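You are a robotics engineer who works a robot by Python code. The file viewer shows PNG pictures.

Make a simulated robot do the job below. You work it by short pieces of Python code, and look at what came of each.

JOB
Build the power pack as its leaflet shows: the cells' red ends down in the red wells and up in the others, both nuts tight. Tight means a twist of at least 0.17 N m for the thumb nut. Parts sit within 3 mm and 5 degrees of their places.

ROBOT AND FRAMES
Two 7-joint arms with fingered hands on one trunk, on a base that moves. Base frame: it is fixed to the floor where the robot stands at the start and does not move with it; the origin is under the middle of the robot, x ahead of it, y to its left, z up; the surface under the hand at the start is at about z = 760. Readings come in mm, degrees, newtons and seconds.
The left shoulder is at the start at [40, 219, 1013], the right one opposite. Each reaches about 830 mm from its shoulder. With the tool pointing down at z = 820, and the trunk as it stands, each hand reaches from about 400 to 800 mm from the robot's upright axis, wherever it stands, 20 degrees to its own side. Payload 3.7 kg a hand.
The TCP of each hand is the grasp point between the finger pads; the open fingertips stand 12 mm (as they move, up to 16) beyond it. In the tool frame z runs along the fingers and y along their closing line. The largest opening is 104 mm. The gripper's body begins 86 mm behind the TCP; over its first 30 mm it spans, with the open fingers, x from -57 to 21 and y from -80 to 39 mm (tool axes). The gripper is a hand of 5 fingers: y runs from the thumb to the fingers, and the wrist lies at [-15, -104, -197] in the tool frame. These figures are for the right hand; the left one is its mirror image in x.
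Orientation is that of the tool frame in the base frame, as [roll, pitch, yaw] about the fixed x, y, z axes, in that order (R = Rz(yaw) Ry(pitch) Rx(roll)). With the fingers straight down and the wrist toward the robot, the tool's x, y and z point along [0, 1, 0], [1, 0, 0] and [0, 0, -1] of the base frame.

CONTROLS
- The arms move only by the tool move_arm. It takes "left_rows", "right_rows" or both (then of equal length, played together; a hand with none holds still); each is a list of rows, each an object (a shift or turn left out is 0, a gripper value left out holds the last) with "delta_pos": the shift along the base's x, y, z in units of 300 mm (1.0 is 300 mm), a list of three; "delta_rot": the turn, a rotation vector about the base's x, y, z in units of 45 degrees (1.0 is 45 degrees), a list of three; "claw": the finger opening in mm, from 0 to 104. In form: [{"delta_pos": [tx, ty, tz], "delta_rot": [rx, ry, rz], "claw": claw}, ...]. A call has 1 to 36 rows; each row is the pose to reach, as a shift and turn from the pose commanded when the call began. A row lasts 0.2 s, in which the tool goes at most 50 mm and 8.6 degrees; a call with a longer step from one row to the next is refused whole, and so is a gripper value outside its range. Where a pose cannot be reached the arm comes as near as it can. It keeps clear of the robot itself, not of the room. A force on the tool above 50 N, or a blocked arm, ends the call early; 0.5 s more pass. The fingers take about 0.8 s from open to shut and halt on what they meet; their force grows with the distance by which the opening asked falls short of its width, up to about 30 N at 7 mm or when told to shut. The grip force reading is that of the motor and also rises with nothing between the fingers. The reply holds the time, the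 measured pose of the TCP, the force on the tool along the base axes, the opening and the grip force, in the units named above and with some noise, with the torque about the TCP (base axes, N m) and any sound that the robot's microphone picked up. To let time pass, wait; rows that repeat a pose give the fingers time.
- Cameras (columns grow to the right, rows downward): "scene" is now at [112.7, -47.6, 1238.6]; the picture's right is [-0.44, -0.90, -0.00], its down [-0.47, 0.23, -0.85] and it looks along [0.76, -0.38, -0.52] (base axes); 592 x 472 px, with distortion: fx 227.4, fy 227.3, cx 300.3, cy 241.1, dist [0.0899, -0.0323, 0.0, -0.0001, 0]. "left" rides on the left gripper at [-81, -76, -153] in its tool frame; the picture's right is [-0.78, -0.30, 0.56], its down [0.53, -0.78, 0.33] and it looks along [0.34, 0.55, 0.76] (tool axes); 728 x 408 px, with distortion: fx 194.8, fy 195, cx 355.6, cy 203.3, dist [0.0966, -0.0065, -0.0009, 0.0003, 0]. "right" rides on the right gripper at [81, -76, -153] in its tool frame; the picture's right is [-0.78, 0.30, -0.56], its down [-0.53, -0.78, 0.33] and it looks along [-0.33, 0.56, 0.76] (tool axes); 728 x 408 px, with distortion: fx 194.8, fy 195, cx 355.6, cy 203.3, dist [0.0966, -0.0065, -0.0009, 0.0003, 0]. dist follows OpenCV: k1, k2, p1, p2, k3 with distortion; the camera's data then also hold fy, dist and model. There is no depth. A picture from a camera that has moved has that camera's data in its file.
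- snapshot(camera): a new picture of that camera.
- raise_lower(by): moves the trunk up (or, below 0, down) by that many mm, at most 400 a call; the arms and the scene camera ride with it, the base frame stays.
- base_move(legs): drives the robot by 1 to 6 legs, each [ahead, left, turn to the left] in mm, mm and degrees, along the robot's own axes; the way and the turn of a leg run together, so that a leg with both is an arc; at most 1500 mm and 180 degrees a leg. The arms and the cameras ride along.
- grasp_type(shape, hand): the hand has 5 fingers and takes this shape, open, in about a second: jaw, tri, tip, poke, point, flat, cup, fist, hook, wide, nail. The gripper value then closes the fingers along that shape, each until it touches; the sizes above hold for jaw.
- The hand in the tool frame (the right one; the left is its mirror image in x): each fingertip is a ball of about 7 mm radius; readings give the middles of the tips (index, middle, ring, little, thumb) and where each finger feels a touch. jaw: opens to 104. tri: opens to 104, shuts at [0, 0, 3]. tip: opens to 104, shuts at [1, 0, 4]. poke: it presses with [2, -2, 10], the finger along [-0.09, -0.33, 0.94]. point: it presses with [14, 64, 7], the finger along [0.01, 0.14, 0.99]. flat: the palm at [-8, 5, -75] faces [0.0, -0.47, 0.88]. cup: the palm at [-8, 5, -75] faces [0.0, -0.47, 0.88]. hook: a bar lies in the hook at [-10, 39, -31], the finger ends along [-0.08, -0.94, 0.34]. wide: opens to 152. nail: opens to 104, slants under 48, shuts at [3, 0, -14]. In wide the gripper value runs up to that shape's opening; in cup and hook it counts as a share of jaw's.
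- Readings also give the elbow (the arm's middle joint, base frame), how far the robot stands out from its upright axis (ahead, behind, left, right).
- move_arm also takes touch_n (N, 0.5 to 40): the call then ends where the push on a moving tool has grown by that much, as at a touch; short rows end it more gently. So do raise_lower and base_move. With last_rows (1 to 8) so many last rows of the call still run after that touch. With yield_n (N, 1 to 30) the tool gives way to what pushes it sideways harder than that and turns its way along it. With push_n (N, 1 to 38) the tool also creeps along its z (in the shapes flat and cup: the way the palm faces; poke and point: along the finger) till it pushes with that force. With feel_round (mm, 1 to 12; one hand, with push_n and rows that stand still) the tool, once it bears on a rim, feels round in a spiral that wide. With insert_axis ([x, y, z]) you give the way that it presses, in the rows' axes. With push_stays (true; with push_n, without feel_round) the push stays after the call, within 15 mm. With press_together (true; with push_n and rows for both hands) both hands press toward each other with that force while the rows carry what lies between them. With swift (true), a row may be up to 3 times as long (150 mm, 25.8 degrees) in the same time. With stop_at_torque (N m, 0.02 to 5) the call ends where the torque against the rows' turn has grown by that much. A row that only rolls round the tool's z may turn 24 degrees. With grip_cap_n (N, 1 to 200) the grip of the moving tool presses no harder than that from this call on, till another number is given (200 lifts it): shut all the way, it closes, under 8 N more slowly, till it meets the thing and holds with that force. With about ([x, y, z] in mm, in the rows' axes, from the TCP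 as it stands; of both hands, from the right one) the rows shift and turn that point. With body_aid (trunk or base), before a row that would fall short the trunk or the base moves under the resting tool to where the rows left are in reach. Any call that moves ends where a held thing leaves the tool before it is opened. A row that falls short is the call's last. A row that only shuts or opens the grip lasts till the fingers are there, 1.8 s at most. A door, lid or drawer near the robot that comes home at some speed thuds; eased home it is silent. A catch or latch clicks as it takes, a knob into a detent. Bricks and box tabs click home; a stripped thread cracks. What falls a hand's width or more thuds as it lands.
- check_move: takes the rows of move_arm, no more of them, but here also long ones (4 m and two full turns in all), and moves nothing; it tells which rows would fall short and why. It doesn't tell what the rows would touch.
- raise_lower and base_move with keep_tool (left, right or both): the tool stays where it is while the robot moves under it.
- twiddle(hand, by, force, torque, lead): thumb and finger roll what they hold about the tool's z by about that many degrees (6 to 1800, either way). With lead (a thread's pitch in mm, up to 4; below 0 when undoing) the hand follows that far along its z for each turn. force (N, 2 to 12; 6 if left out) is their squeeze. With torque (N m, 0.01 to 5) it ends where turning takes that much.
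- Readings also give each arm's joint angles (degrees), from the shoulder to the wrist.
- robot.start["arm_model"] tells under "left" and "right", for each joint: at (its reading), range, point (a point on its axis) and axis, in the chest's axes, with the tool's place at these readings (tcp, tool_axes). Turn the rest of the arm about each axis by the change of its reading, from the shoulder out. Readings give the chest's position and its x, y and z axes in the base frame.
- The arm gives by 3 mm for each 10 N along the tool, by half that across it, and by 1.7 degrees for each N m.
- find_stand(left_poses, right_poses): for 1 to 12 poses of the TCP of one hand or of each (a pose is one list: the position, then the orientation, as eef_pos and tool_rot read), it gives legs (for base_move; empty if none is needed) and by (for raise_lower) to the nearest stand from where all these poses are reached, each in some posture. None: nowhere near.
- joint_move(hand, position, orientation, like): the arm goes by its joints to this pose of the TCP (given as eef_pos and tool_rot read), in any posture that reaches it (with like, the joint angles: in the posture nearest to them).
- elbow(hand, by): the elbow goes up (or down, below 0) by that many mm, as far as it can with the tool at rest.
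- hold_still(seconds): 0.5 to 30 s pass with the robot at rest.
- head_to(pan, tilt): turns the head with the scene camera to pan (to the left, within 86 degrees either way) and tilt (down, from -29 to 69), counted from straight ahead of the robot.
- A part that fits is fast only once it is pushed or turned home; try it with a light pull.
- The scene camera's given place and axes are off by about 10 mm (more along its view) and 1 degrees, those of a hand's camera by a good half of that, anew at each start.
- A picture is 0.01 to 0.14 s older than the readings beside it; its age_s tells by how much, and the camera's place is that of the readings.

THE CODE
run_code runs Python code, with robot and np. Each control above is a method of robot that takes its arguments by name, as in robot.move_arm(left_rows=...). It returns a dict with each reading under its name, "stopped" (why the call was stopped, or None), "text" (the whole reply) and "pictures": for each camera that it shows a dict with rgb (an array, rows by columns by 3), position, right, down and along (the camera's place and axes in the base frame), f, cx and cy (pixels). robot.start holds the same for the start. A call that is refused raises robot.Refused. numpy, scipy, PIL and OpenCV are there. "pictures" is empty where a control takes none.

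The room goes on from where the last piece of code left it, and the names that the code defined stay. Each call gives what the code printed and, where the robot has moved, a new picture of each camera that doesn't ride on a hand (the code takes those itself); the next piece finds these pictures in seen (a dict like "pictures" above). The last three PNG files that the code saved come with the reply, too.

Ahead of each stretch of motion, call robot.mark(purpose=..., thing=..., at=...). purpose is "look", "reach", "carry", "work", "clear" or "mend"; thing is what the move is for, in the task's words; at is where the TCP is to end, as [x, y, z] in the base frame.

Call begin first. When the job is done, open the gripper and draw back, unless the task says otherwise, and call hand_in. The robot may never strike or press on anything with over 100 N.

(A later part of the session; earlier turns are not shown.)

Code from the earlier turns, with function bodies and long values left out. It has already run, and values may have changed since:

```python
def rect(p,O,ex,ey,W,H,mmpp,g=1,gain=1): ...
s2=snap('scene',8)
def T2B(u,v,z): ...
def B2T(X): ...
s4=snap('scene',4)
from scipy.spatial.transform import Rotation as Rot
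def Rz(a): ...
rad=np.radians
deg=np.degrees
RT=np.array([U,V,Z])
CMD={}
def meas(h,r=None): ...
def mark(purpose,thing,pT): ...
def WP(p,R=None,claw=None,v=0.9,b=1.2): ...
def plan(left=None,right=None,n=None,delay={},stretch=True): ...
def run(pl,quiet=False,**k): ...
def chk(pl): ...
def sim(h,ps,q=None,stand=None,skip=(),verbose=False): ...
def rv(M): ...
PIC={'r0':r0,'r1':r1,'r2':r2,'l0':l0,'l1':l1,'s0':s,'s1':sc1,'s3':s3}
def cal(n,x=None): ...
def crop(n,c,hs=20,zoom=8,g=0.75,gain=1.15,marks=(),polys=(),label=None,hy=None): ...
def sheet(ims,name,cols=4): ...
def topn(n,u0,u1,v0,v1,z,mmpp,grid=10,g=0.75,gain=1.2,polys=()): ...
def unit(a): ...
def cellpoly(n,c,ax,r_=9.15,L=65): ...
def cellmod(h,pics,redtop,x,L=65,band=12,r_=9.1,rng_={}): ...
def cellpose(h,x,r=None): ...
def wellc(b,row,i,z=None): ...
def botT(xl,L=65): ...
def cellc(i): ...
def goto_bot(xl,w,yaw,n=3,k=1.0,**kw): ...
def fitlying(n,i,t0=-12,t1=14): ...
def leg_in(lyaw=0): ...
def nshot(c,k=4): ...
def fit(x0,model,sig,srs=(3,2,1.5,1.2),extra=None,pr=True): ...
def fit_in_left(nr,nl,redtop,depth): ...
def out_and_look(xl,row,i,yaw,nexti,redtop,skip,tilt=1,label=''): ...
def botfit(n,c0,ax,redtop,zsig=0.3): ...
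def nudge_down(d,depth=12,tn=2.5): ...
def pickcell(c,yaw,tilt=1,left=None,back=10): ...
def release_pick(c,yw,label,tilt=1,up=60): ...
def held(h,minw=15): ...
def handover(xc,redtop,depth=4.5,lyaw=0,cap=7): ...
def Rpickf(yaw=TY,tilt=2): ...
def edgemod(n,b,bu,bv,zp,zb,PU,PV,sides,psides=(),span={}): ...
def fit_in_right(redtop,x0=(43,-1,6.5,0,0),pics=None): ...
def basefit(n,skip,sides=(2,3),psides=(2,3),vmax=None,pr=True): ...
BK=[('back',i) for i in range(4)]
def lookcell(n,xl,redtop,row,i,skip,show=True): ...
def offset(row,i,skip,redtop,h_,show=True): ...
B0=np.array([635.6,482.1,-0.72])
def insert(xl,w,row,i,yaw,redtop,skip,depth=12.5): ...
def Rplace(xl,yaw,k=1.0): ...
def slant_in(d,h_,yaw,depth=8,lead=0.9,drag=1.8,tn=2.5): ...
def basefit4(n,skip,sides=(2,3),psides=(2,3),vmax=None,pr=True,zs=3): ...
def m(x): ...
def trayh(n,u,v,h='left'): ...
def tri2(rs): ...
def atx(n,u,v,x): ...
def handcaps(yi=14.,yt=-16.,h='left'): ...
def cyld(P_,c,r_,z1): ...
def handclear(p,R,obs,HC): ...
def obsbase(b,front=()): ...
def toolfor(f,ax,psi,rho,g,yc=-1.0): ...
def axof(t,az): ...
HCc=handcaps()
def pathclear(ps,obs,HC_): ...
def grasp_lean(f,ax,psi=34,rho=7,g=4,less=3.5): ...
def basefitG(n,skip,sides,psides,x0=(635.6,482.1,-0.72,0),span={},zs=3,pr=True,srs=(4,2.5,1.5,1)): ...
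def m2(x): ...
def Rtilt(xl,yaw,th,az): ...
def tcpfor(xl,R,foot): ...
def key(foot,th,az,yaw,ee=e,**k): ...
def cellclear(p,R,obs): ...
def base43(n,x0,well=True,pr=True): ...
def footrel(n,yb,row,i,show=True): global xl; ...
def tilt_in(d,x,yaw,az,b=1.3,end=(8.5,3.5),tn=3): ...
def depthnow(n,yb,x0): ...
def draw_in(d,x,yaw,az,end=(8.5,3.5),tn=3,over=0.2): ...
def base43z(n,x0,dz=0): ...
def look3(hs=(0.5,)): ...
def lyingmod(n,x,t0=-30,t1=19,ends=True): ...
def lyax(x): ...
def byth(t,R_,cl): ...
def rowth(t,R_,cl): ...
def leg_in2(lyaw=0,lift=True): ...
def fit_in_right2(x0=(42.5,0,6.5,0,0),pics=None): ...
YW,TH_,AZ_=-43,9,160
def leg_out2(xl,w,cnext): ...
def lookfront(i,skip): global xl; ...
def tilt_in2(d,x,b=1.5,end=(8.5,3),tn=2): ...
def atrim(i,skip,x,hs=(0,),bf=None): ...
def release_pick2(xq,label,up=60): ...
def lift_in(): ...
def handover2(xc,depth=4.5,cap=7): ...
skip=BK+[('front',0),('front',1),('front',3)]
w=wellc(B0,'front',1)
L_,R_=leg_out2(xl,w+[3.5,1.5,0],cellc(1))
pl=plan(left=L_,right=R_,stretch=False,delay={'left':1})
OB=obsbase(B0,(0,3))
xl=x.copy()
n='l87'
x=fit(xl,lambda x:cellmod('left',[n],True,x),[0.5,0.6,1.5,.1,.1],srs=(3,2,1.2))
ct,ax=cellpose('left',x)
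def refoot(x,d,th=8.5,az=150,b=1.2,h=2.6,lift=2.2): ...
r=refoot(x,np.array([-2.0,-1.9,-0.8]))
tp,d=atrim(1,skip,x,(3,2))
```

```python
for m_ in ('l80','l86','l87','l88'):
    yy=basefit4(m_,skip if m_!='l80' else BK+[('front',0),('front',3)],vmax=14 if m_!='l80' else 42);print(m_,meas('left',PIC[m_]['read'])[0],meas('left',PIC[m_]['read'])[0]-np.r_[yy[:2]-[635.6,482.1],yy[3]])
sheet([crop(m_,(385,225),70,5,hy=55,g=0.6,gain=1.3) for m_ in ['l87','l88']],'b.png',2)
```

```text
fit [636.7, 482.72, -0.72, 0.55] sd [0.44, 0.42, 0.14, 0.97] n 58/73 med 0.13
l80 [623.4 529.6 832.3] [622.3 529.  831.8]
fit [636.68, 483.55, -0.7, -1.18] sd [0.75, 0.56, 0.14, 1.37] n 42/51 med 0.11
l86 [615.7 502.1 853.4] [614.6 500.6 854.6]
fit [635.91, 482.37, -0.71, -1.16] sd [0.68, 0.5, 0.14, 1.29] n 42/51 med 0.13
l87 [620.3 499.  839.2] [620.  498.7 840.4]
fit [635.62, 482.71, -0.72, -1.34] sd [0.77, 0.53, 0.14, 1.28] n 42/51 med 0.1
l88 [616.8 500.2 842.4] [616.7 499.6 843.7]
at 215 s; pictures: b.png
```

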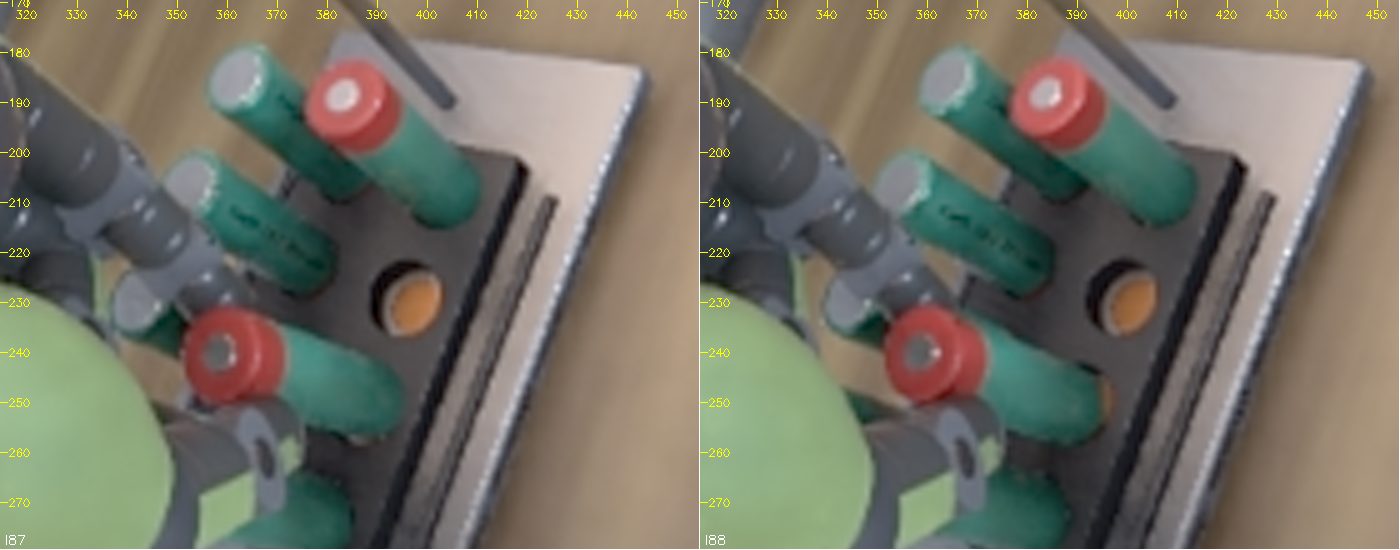

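```python
def tilt_in3(d,x,b=1.3,end=(8,3),tn=2.5):
    pc,Rc0=CMD['left'];f0=pc+Rc0@botT(x);w=f0-d;a=meas('left')[1]@unit([-x[3],-x[4],-1]);az=deg(np.arctan2(a[1],a[0]));hi=-axof(90,az)
    R1=Rtilt(x,YW,end[1],az);dw=Rot.from_matrix(R1@Rc0.T).as_rotvec()
    ks=[(b,d[2]-0.3,0),(b,0,0),(b*.4,-2,0),(0.1,-4,0.2),(0.2,-6,0.6),(0.2,-end[0],1)]
    ps=[]
    for o,z,t in ks:
        R=Rot.from_rotvec(dw*t).as_matrix()@Rc0;ps.append((tcpfor(x,R,w+hi*o+[0,0,z]),R,None))
    return run({'left':ps},touch_n=tn)
r=tilt_in3(np.array([0.55,0.8,2.5]),x)
tp,d=atrim(1,skip,x,(1,0))
```

```text
t 216.9 chest [ 125.9  232.1 1226.5] hd 28.6 ['left_touch: [[-1.1, 7.8, 4.2], -, -, -, [-1.2, -9.6, 3.3]]', "left joints allow a turn about the tool's z of: [30.0, -10.0]"]
  left [621.8 496.8 832.4] err [-1.3  0.7  0.2] [0.1 0.3 0. ] F [ 0.3 -0.9 -1. ] w 13.2 g 6.8 | q [67, 17, -88, 61, 95, -41, -39] phi 83 clr 80 bin16
fit [635.94, 484.65, -0.71] sd [0.18, 0.2, 0.14] n 44/51 med 0.13
fit [620.16, 498.62, 781.61, 9.01] sd [0.29, 0.21, 0.05, 0.14] n 33/36 med 0.07
1 [-1.1 -0.2  1. ] len 52.9 axis [ -1.6  -2.1 100. ] top z 834.5
fit [620.69, 498.65, 780.61, 9.01] sd [0.29, 0.21, 0.05, 0.14] n 33/36 med 0.09
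0 [-0.6 -0.2 -0. ] len 53.9 axis [-2.5 -2.1 99.9] top z 834.5
at 217 s; pictures: scene, a.png
```

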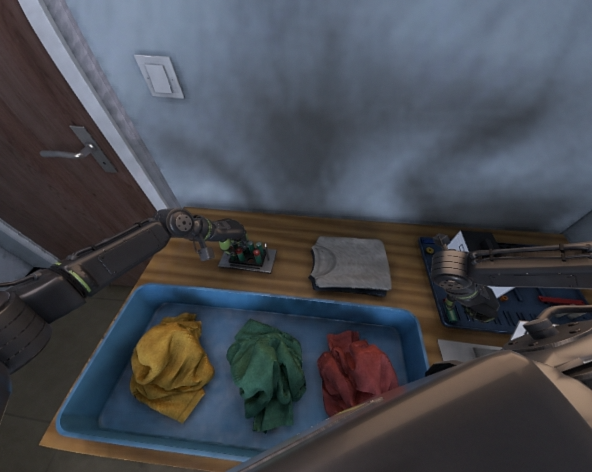

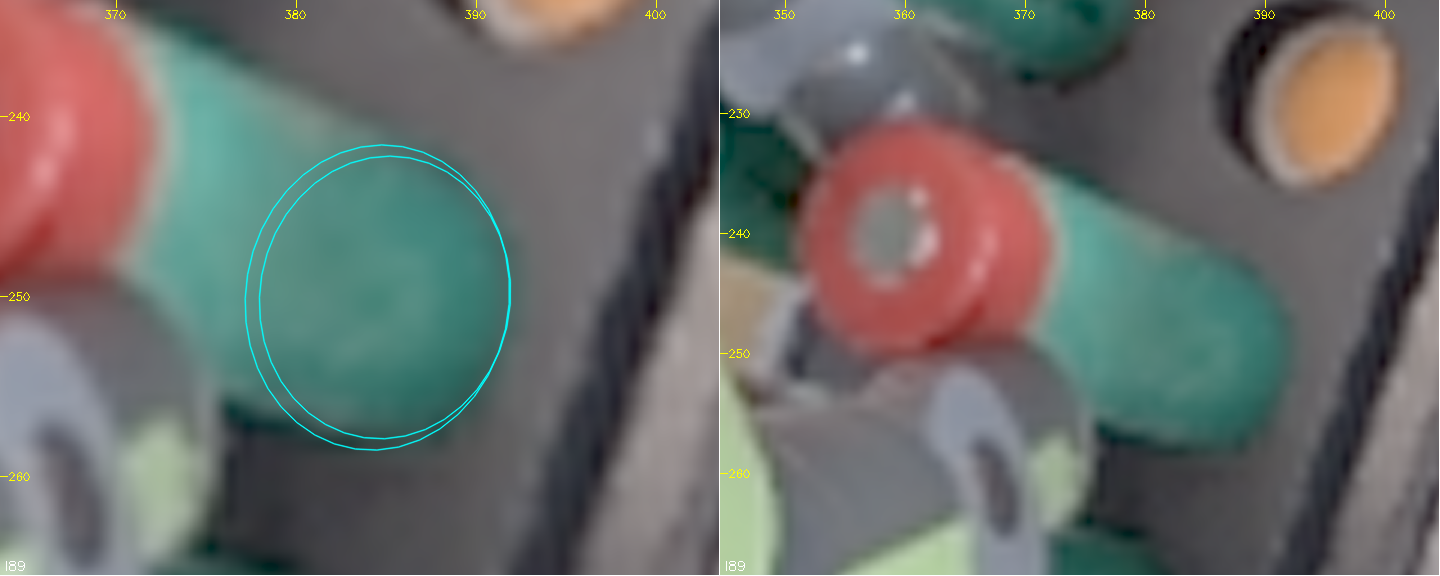

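```python
n=nshot('r',6)
x1=fit([543,-133,772.8,1.8,0],lambda x:lyingmod(n,x,-14,18),[3,4,.3,1.2,.2],srs=(4,3,2,1.2));a1=lyax(x1)
sheet([crop(n,(325,240),55,9,hy=45,g=0.6,gain=1.4,polys=cellpoly(n,x1[:3]+a1*32.5,a1))],'b.png',1)
Rq=Rpickf(x1[3],1.5);g=np.r_[x1[:2],773.]+Rz(rad(x1[3]))@[-9.5,17.5,1.3]-Rq@[0,-17.5,3.0]
pl=plan(right=[WP(g+[0,0,13],Rq,20,v=0.35,b=0.2),WP(g,Rq,v=0.1)]);sim('right',pl['right']);chk(pl)
```

```text
fit [540.68, -131.6, 772.78, 1.72, 0.0] sd [0.21, 0.25, 0.3, 0.54, 0.2] n 63/84 med 0.12
 sim right 3 rows: clr 24 leaf9 @2 lim 9@2 err 0.1 dq 3 end [9, 84, -61, 114, 43, -86, 163] phi 122
3 rows; every row is in reach
at 217 s; pictures: scene, b.png
```

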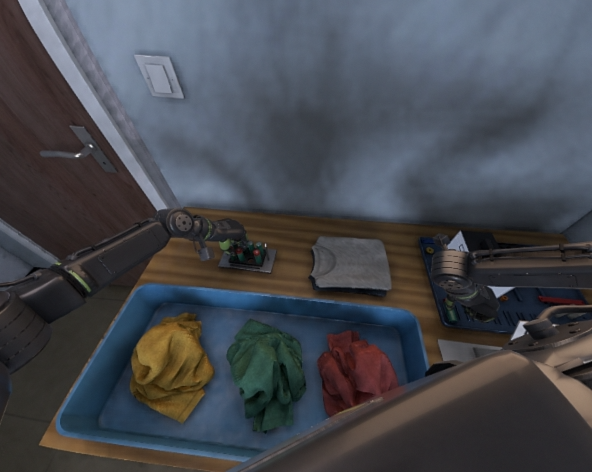

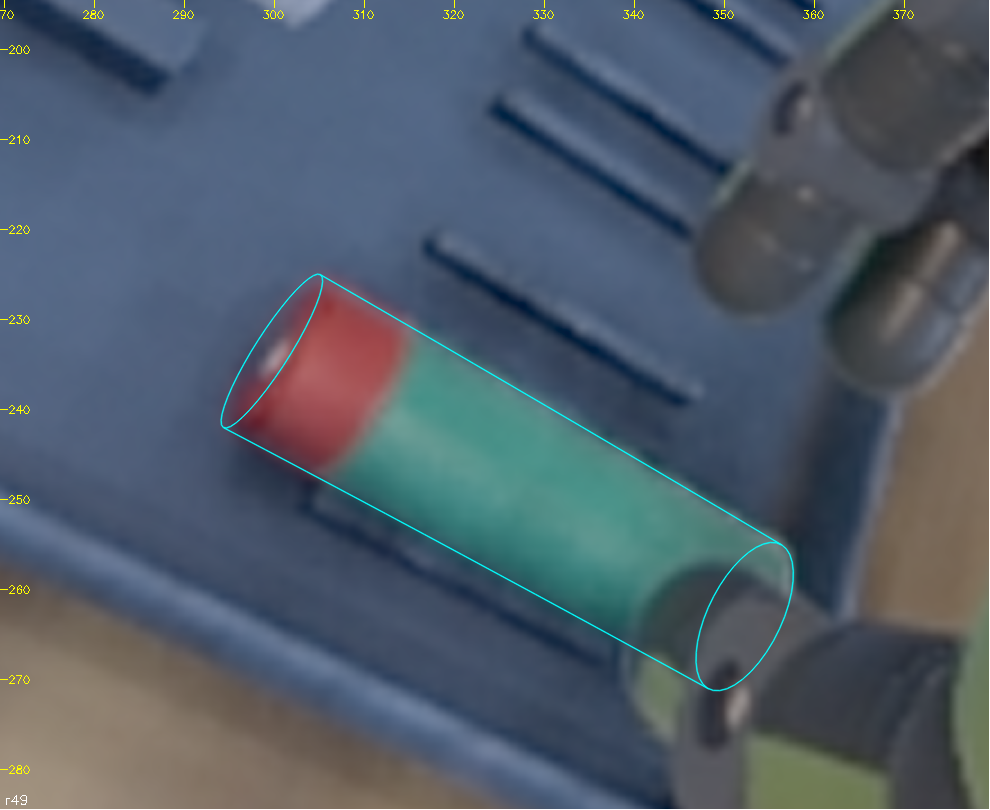

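```python
sheet([topn(n,500,600,-170,-85,z,0.14,g=0.55,gain=1.5) for z in (764,775)],'a.png',2)
```

```text
at 217 s; pictures: a.png
```

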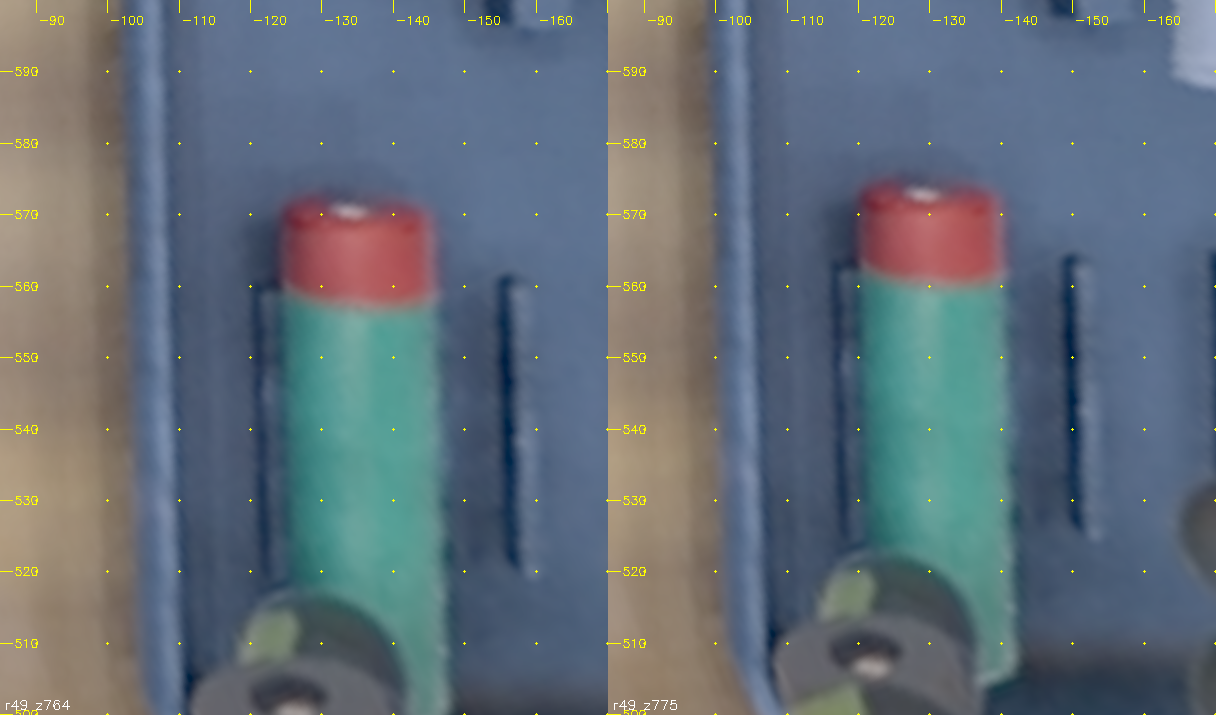

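```python
PIC_e=meas('right',PIC[n]['read'])[0]
ok=release_pick2(x1+[0,-0.7,0,0,0],'eighth cell');print(ok)
n=nshot('l');nr=nshot('r');sheet([crop(n,(400,230),70,6,hy=50,g=0.6,gain=1.3),crop(nr,(345,245),70,6,hy=50,g=0.6,gain=1.3)],'b.png',2)
```

```text
t 220.2 chest [ 125.9  232.  1226.7] hd 28.6 ['right_touch: [-, -, -, -, [-0.2, -25.6, 1.9]]', "left joints allow a turn about the tool's z of: [40.0, -160.0]", "right joints allow a turn about the tool's z of: [20.0, -120.0]"]
  left [621.3 496.3 891.4] err [-1.7  0.2 -0.8] [0.2 0.3 0. ] F [ 0.9  1.5 -0.2] w 22.0 g 0.0 | q [73, 20, -88, 68, 95, -44, -32] phi 85 clr 133 bin14
  right [ 532.3 -134.2  780.3] err [ 1.2 -0.6  2.1] [ 0.  -0.3  0.1] F [ 0.1 -1.8  0.5] w 20.1 g 0.1 | q [9, 84, -61, 114, 43, -86, 163] phi 122 clr 25 leaf9
t 221.3 chest [ 125.9  232.1 1226.6] hd 28.6 ['left_mean force: [0.15, 0.01, 0.05]', 'right_mean force: [-0.23, -0.59, 0.98]', 'right_touch: [[9.1, 8.0, 5.0], [-7.8, 7.8, 4.8], -, -, [-0.3, -8.6, 5.4]]', "right joints allow a turn about the tool's z of: [20.0, -120.0]"]
  right [ 532.4 -133.7  780.1] err [ 1.3 -0.1  1.9] [-0.1 -0.3 -0. ] F [0.1 0.9 1.6] w 13.1 g 6.2 | q [9, 84, -61, 114, 43, -86, 163] phi 122 clr 25 leaf9
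[[9.8, 13.5, 4.0], [-7.8, 13.4, 3.8], [-25.7, -7.7, -61.3], [-35.6, -8.0, -66.1], [-0.2, -13.5, 3.1]] [776.6 777.2 776.3]
True
at 221 s; pictures: scene, b.png
```

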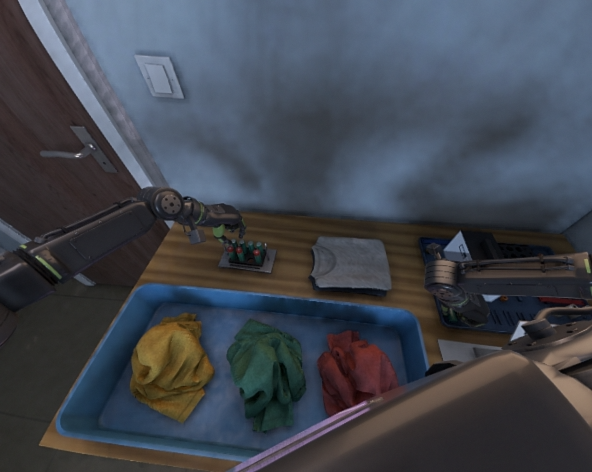

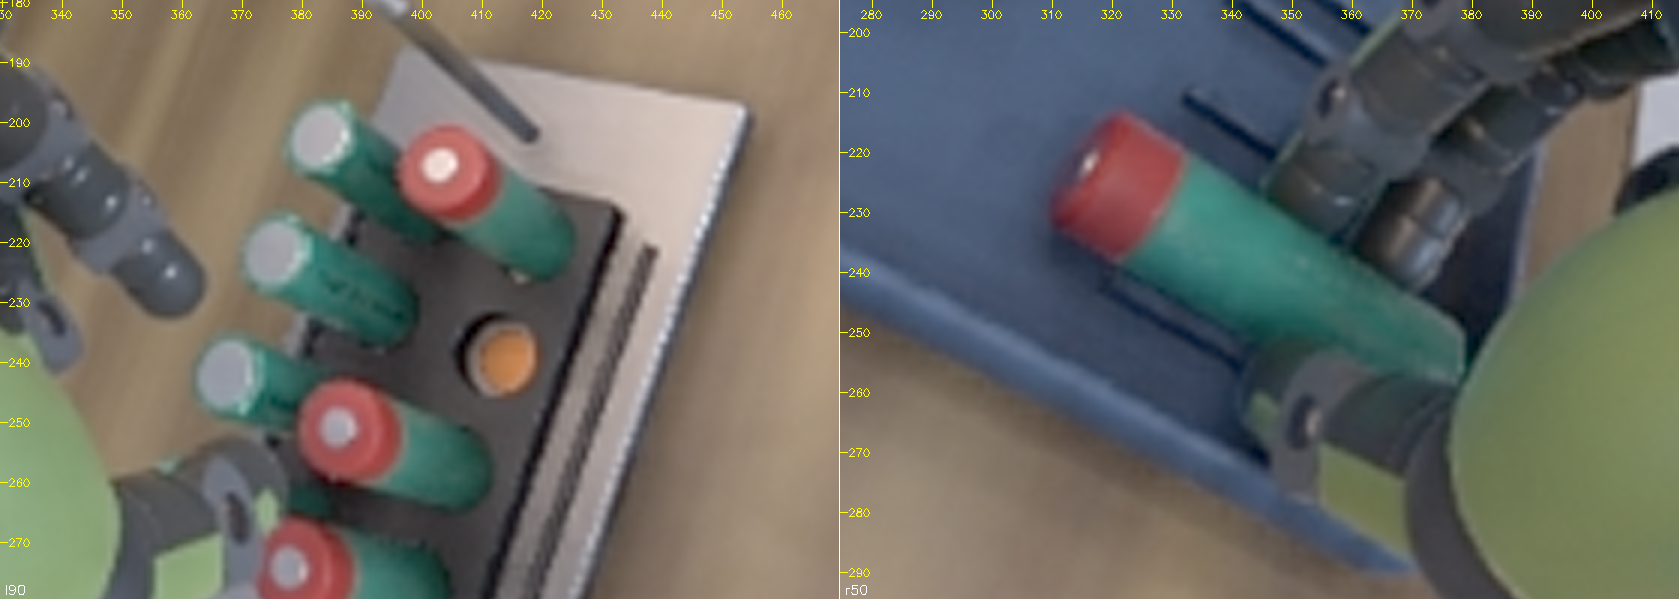

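```python
pl=leg_in2();chk(pl)
ms=sim('right',pl['right'],verbose=4)
```

```text
sim right 21 rows: clr 27 leaf9 @0 lim 9@1 err 0.1 dq 7 end [26, 104, -53, 127, 32, -17, 116] phi 115
 sim left 21 rows: clr 138 bin14 @0 lim 18@20 err 0.1 dq 8 end [80, -5, -90, 73, 73, -29, 72] phi 83
21 rows; every row is in reach
    0 [ 530.1 -133.6  786.9] [  9  85 -61 115  44 -86 163] phi 122 27 leaf9 err 0.1
    4 [ 536.2 -119.3  901.8] [ 16 100 -54 130  57 -92 160] phi 120 63 leaf14 err 0.0
    8 [601.1 -69.5 953.6] [ 20 103 -46 134  51 -87 141] phi 114 99 shelf5 err 0.0
    12 [654.5 -12.3 978.3] [ 23 105 -45 132  44 -67 125] phi 113 94 shelf5 err 0.0
    16 [658.1  62.2 993.4] [ 26 108 -52 132  36 -38 122] phi 117 88 shelf5 err 0.0
    20 [ 660.  120. 1005.] [ 26 104 -53 127  32 -17 116] phi 115 95 shelf5 err 0.1
 sim right 21 rows: clr 27 leaf9 @0 lim 9@1 err 0.1 dq 7 end [26, 104, -53, 127, 32, -17, 116] phi 115
at 221 s; pictures: scene
```

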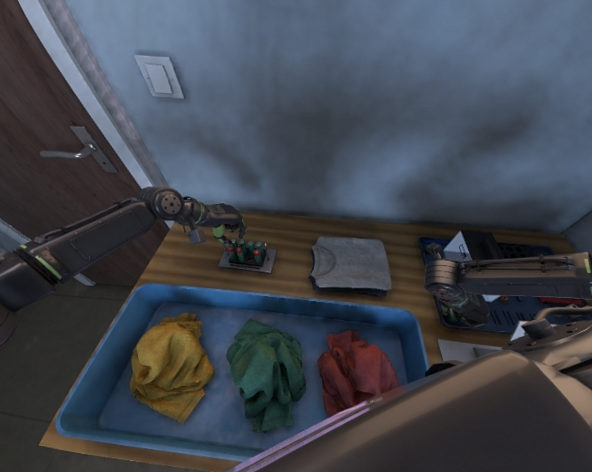

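```python
xc=lift_in()
```

```text
t 222.1 chest [ 125.9  232.1 1226.6] hd 28.6 ['right_touch: [[9.0, 8.1, 5.8], [-8.1, 7.9, 4.9], -, -, [1.0, -9.1, 5.0]]', "right joints allow a turn about the tool's z of: [20.0, -120.0]"]
  right [ 530.3 -132.6  789.1] err [-0.8  1.   0.9] [-0.1 -0.3  0.1] F [-0.3 -1.2 -0.6] w 12.7 g 6.1 | q [9, 86, -61, 116, 44, -86, 163] phi 122 clr 28 leaf9
 sim right 21 rows: clr 31 leaf9 @0 lim 9@0 err 0.1 dq 7 end [26, 104, -53, 127, 32, -17, 116] phi 115
 sim left 21 rows: clr 138 bin14 @0 lim 18@20 err 0.1 dq 8 end [80, -5, -90, 73, 73, -29, 72] phi 83
t 226.7 chest [ 126.7  231.  1227.3] hd 28.6 ['right_touch: [[7.3, 7.6, 5.4], [-8.9, 8.7, 4.8], -, -, [0.0, -8.8, 5.1]]', "left joints allow a turn about the tool's z of: [10.0, -60.0]", "right joints allow a turn about the tool's z of: [120.0, -360.0]"]
  left [ 659.   175.3 1044.2] err [-1.  -1.3  0.9] [-0.3  0.6 -0.1] F [-0.3 -0.6 -0.8] w 26.6 g 0.0 | q [79, -5, -89, 73, 73, -30, 71] phi 82 clr 196 wall15
  right [ 661.5  119.8 1007. ] err [ 1.5 -0.2  2. ] [ 0.4 -0.2  0.1] F [-0.3  0.2 -0.1] w 12.3 g 6.2 | q [27, 104, -53, 127, 32, -17, 116] phi 115 clr 94 shelf5
fit [43.35, -2.6, 8.54, -0.01, 0.0, 0.08, -2.43, 0.04] sd [0.31, 0.41, 0.78, 0.01, 0.01, 0.44, 0.7, 0.94] n 98/125 med 0.14
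at 227 s; pictures: scene, a.png
```

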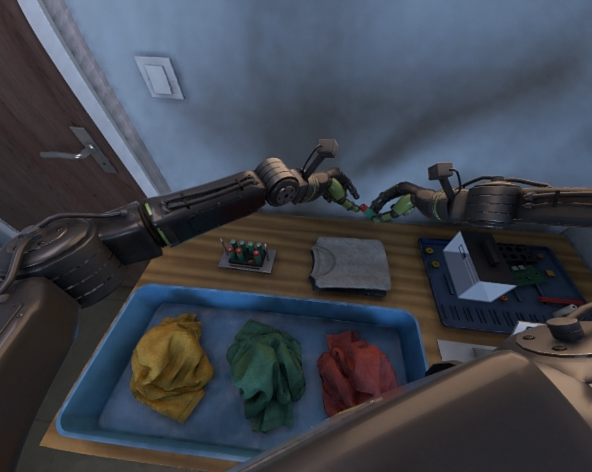

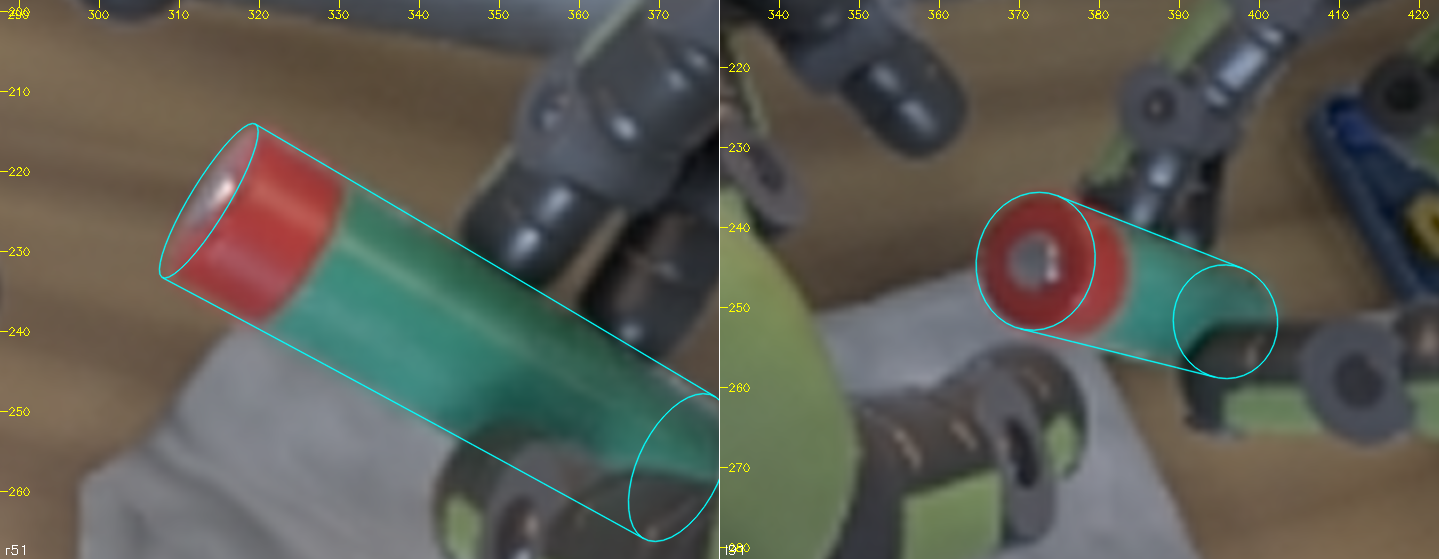

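```python
xl=handover2(xc,5.0);print(xl)
```

```text
fit [-0.57, 0.44, -3.68] sd [0.52, 0.52, 1.05] n 38/38 med 0.17
predicted [-1.1  0.5 -5.6]
t 228.9 chest [ 126.5  230.9 1227.3] hd 28.6 ['left_mean force: [0.63, -0.01, 0.03]', 'left_touch: [[0.0, 9.4, 3.7], -, -, -, [-1.3, -9.3, 2.9]]', 'right_mean force: [-0.23, 0.13, -0.17]', 'right_touch: [[7.9, 7.1, 5.4], [-9.9, 7.9, 5.4], -, -, [-0.4, -8.3, 5.2]]', "left joints allow a turn about the tool's z of: [10.0, -50.0]"]
  left [ 658.7  152.5 1024.4] err [-1.8 -0.5  0.5] [-0.2  0.3 -0.5] F [ 1.   0.7 -0.5] w 12.4 g 6.9 | q [77, -9, -90, 71, 66, -28, 75] phi 81 clr 197 wall15
t 230.2 chest [ 126.5  230.9 1227.3] hd 28.6 ['left_mean force: [0.43, -0.25, -0.09]', 'left_touch: [[-0.5, 9.4, 4.3], -, -, -, [-2.1, -8.9, 3.0]]', 'right_mean force: [-0.51, 0.42, -0.08]', "right joints allow a turn about the tool's z of: [120.0, -360.0]"]
  right [ 661.5  119.7 1007.2] err [ 1.5 -0.3  2.2] [ 0.3 -0.2 -0.1] F [-0.4  0.4 -0.2] w 25.4 g 0.1 | q [27, 104, -53, 127, 32, -17, 116] phi 115 clr 94 shelf5
fit [-1.86, -2.19, -3.18, 0.07, 0.02, 2.03, 0.86, -2.19] sd [0.46, 0.46, 0.83, 0.01, 0.01, 0.65, 0.42, 0.71] n 96/140 med 0.1
[-1.9 -2.2 -3.2  0.1  0. ]
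at 230 s; pictures: scene, b.png
```

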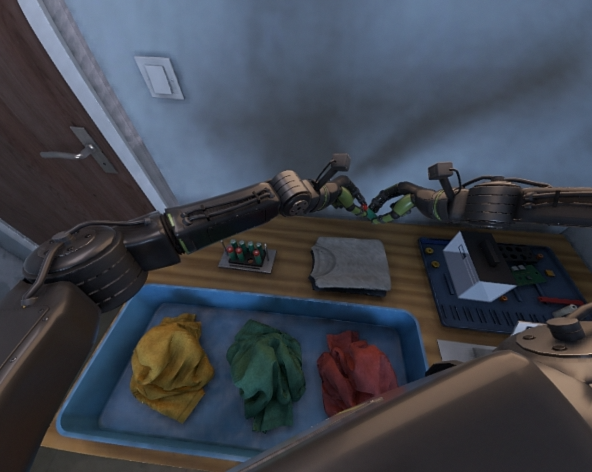

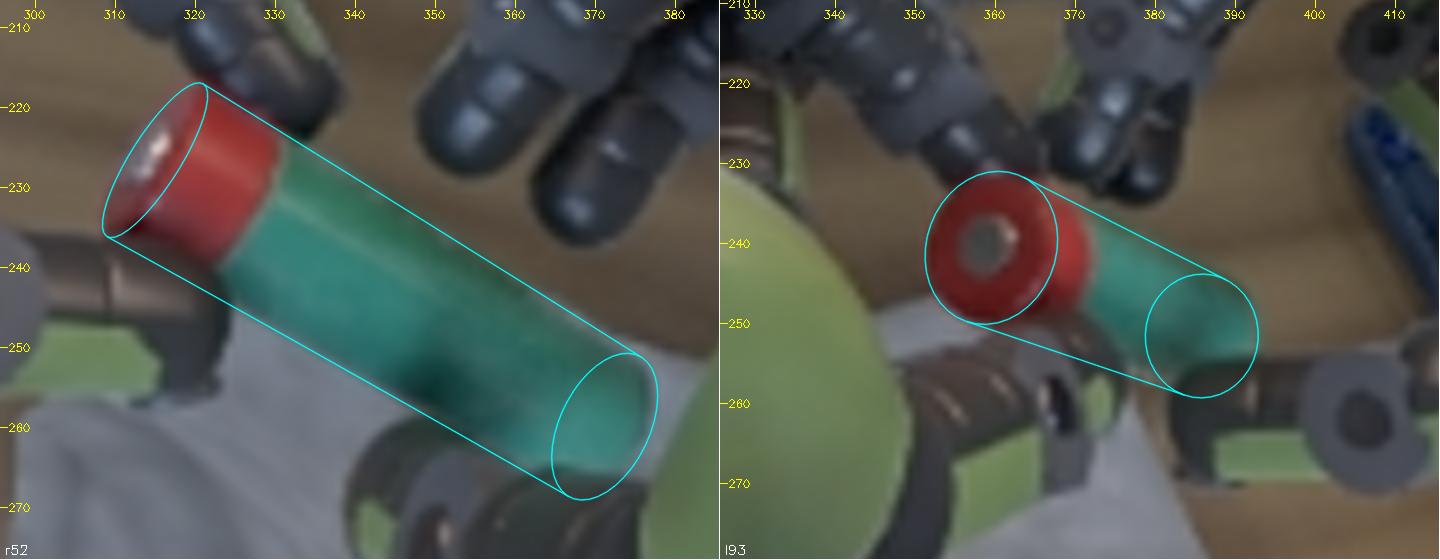

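```python
print([ (k,np.round(B2T(cal(k)['position'])).tolist()) for k in PIC if k[0]=='r'])
sheet([topn('r2',490,830,-540,-90,768,0.3,grid=20,g=0.6,gain=1.4)],'a.png',1)
s=nshot('s',10)
sheet([crop(s,(500,285),95,8,hy=60,g=0.55,gain=1.5)],'b.png',1)
```

```text
[('r0', [333.0, -180.0, 1230.0]), ('r1', [467.0, 76.0, 1230.0]), ('r2', [636.0, -81.0, 1142.0]), ('r3', [622.0, -96.0, 962.0]), ('r4', [619.0, -97.0, 920.0]), ('r5', [618.0, -96.0, 956.0]), ('r6', [616.0, -76.0, 908.0]), ('r7', [616.0, -76.0, 908.0]), ('r8', [615.0, -78.0, 952.0]), ('r9', [614.0, -77.0, 952.0]), ('r10', [586.0, 100.0, 1166.0]), ('r11', [587.0, 100.0, 1166.0]), ('r12', [587.0, 100.0, 1166.0]), ('r13', [587.0, 100.0, 1166.0]), ('r14', [613.0, -114.0, 946.0]), ('r15', [613.0, -115.0, 909.0]), ('r21', [588.0, 86.0, 1165.0]), ('r22', [589.0, 86.0, 1165.0]), ('r23', [614.0, -218.0, 947.0]), ('r24', [586.0, 85.0, 1165.0]), ('r25', [586.0, 85.0, 1164.0]), ('r26', [614.0, -250.0, 946.0]), ('r27', [589.0, 85.0, 1164.0]), ('r28', [589.0, 85.0, 1164.0]), ('r29', [617.0, -294.0, 948.0]), ('r30', [619.0, -292.0, 912.0]), ('r31', [587.0, 81.0, 1165.0]), ('r32', [587.0, 81.0, 1165.0]), ('r33', [616.0, -190.0, 948.0]), ('r34', [616.0, -189.0, 949.0]), ('r35', [618.0, -188.0, 913.0]), ('r36', [620.0, -172.0, 1013.0]), ('r37', [620.0, -172.0, 1013.0]), ('r38', [612.0, -193.0, 954.0]), ('r39', [615.0, -197.0, 929.0]), ('r40', [603.0, -193.0, 927.0]), ('r41', [613.0, -198.0, 916.0]), ('r42', [613.0, -198.0, 916.0]), ('r43', [610.0, -188.0, 921.0]), ('r44', [592.0, 89.0, 1165.0]), ('r45', [592.0, 89.0, 1165.0]), ('r46', [613.0, -155.0, 948.0]), ('r47', [590.0, 89.0, 1165.0]), ('r48', [589.0, 89.0, 1165.0]), ('r49', [610.0, -52.0, 951.0]), ('r50', [610.0, -54.0, 916.0]), ('r51', [590.0, 89.0, 1166.0]), ('r52', [590.0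, 89.0, 1166.0])]
at 230 s; pictures: a.png, b.png
```

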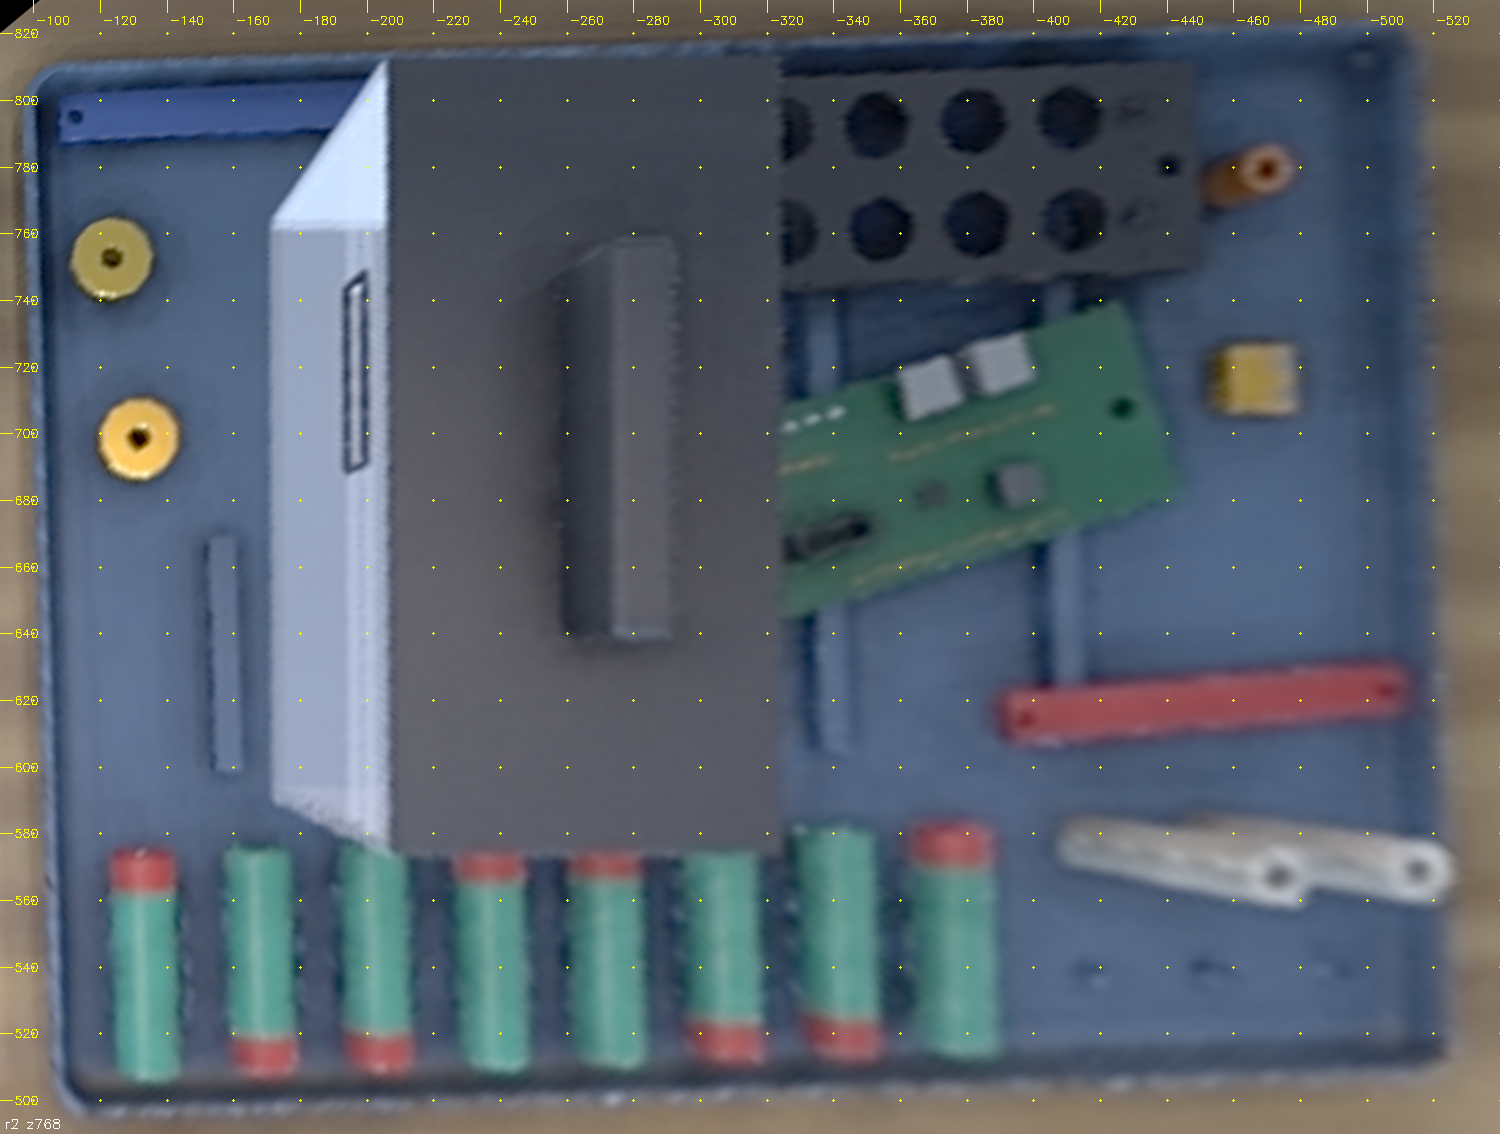

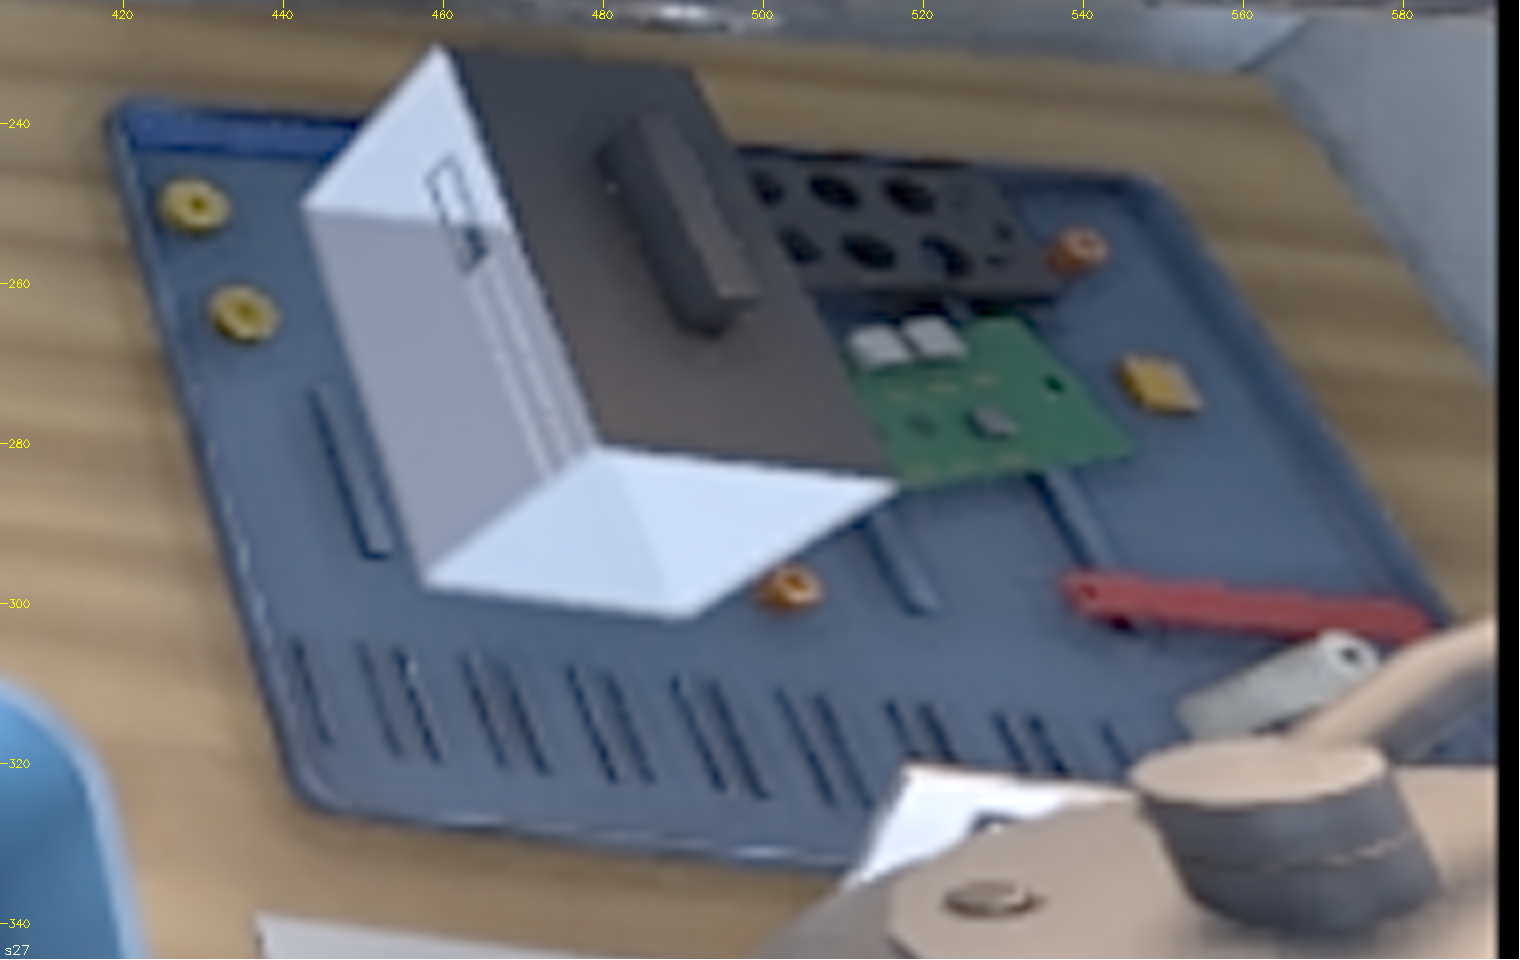

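```python
print([ (k,np.round(B2T(cal(k)['position'])).tolist()) for k in PIC if k[0]!='r'][:14])
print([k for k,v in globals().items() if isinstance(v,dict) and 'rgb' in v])
import os;print(os.listdir('.'))
def leafimg(p,mm=0.3,g=0.9,gain=1.0):
    a=np.array([419,-86,1025.]);b=np.array([265,-86,760.]);ey=unit(b-a)
    return rect(p,T2B(*a),RT.T@np.array([0,-1.,0]),RT.T@ey,428,np.linalg.norm(b-a),mm,g,gain)
from PIL import Image
Image.fromarray(np.asarray(leafimg(cal('r0')),np.uint8)).save('a.png')
```

```text
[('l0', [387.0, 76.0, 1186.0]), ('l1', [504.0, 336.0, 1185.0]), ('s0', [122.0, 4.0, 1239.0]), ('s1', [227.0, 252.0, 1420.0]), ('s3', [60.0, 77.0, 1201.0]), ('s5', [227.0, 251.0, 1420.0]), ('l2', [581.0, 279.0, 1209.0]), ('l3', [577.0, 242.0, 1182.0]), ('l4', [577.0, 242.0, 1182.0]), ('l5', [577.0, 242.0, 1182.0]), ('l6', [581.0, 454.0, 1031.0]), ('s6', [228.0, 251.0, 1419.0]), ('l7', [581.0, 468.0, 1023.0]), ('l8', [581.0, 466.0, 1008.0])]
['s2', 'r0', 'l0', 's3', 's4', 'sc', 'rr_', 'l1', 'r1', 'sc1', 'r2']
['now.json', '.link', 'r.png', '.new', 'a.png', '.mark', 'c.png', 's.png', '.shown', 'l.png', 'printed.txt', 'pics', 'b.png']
at 230 s; pictures: a.png
```

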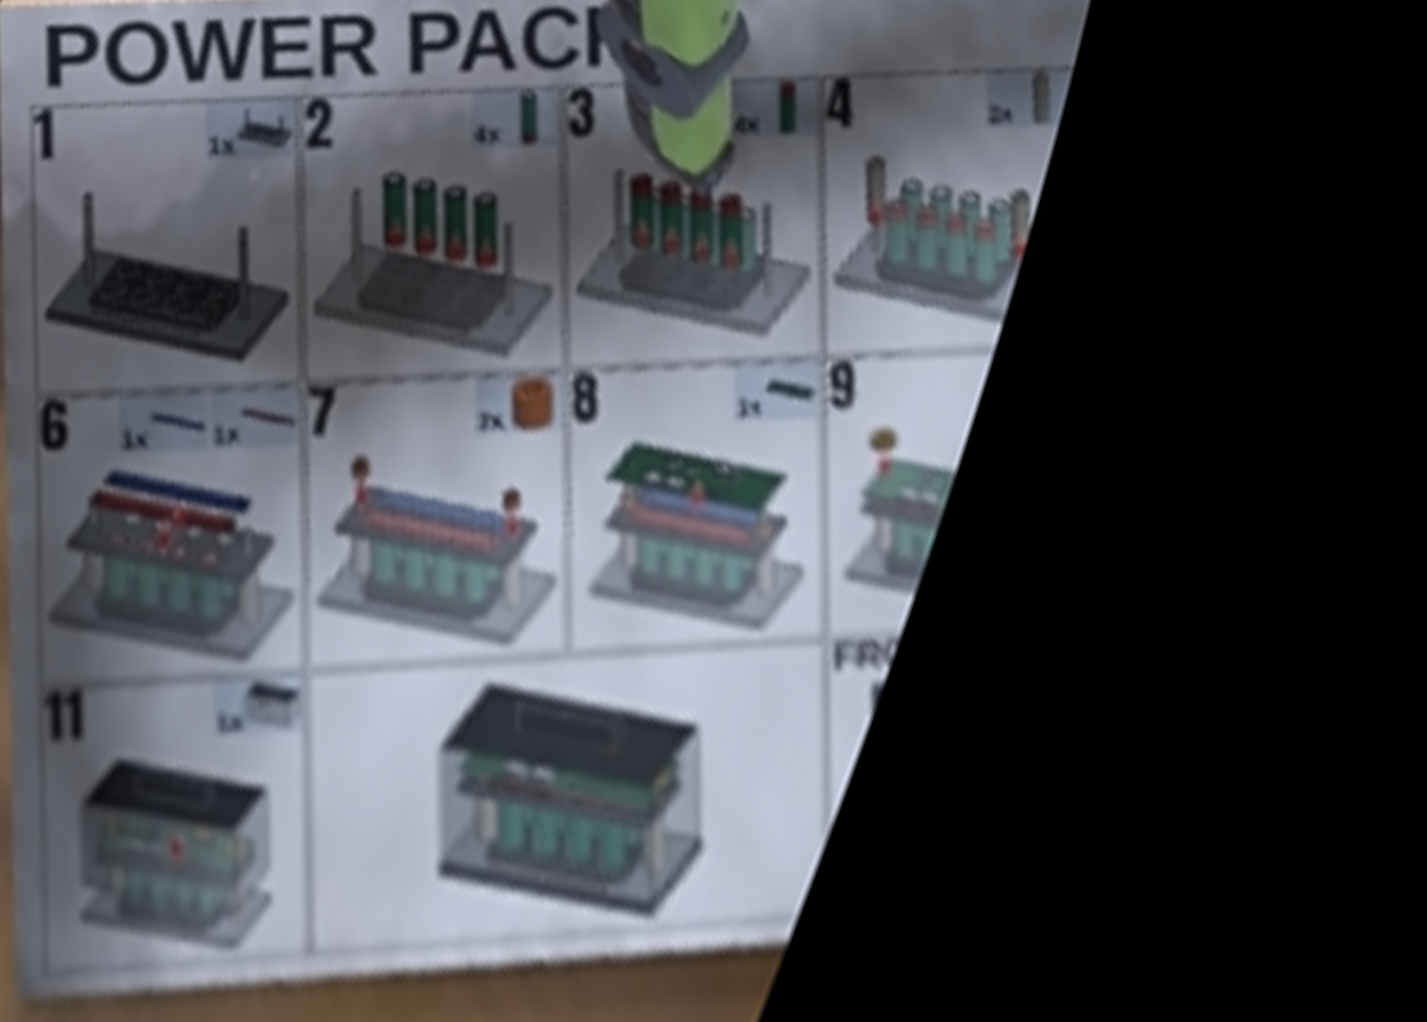

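```python
for nm in ['s2','s3','s4','sc','sc1','rr_']: print(nm,np.round(B2T(globals()[nm]['position'])),np.round(RT@np.array(globals()[nm]['along']),2))
ims=[np.asarray(leafimg(p,0.45),np.uint8) for p in (s2,s4,cal('s0'),cal('s3'))]
sheet(ims,'a.png',2)
```

```text
s2 [  90.  -47. 1211.] [ 0.5 -0.4 -0.7]
s3 [  60.   77. 1201.] [ 0.3  0.5 -0.8]
s4 [  81.  -82. 1282.] [ 0.6 -0.8 -0.1]
sc [ 106.   11. 1419.] [ 0.6  0.  -0.8]
sc1 [ 227.  252. 1420.] [ 0.6  0.1 -0.8]
rr_ [ 326. -180. 1240.] [ 0.6 -0.1 -0.8]
at 230 s; pictures: a.png
```

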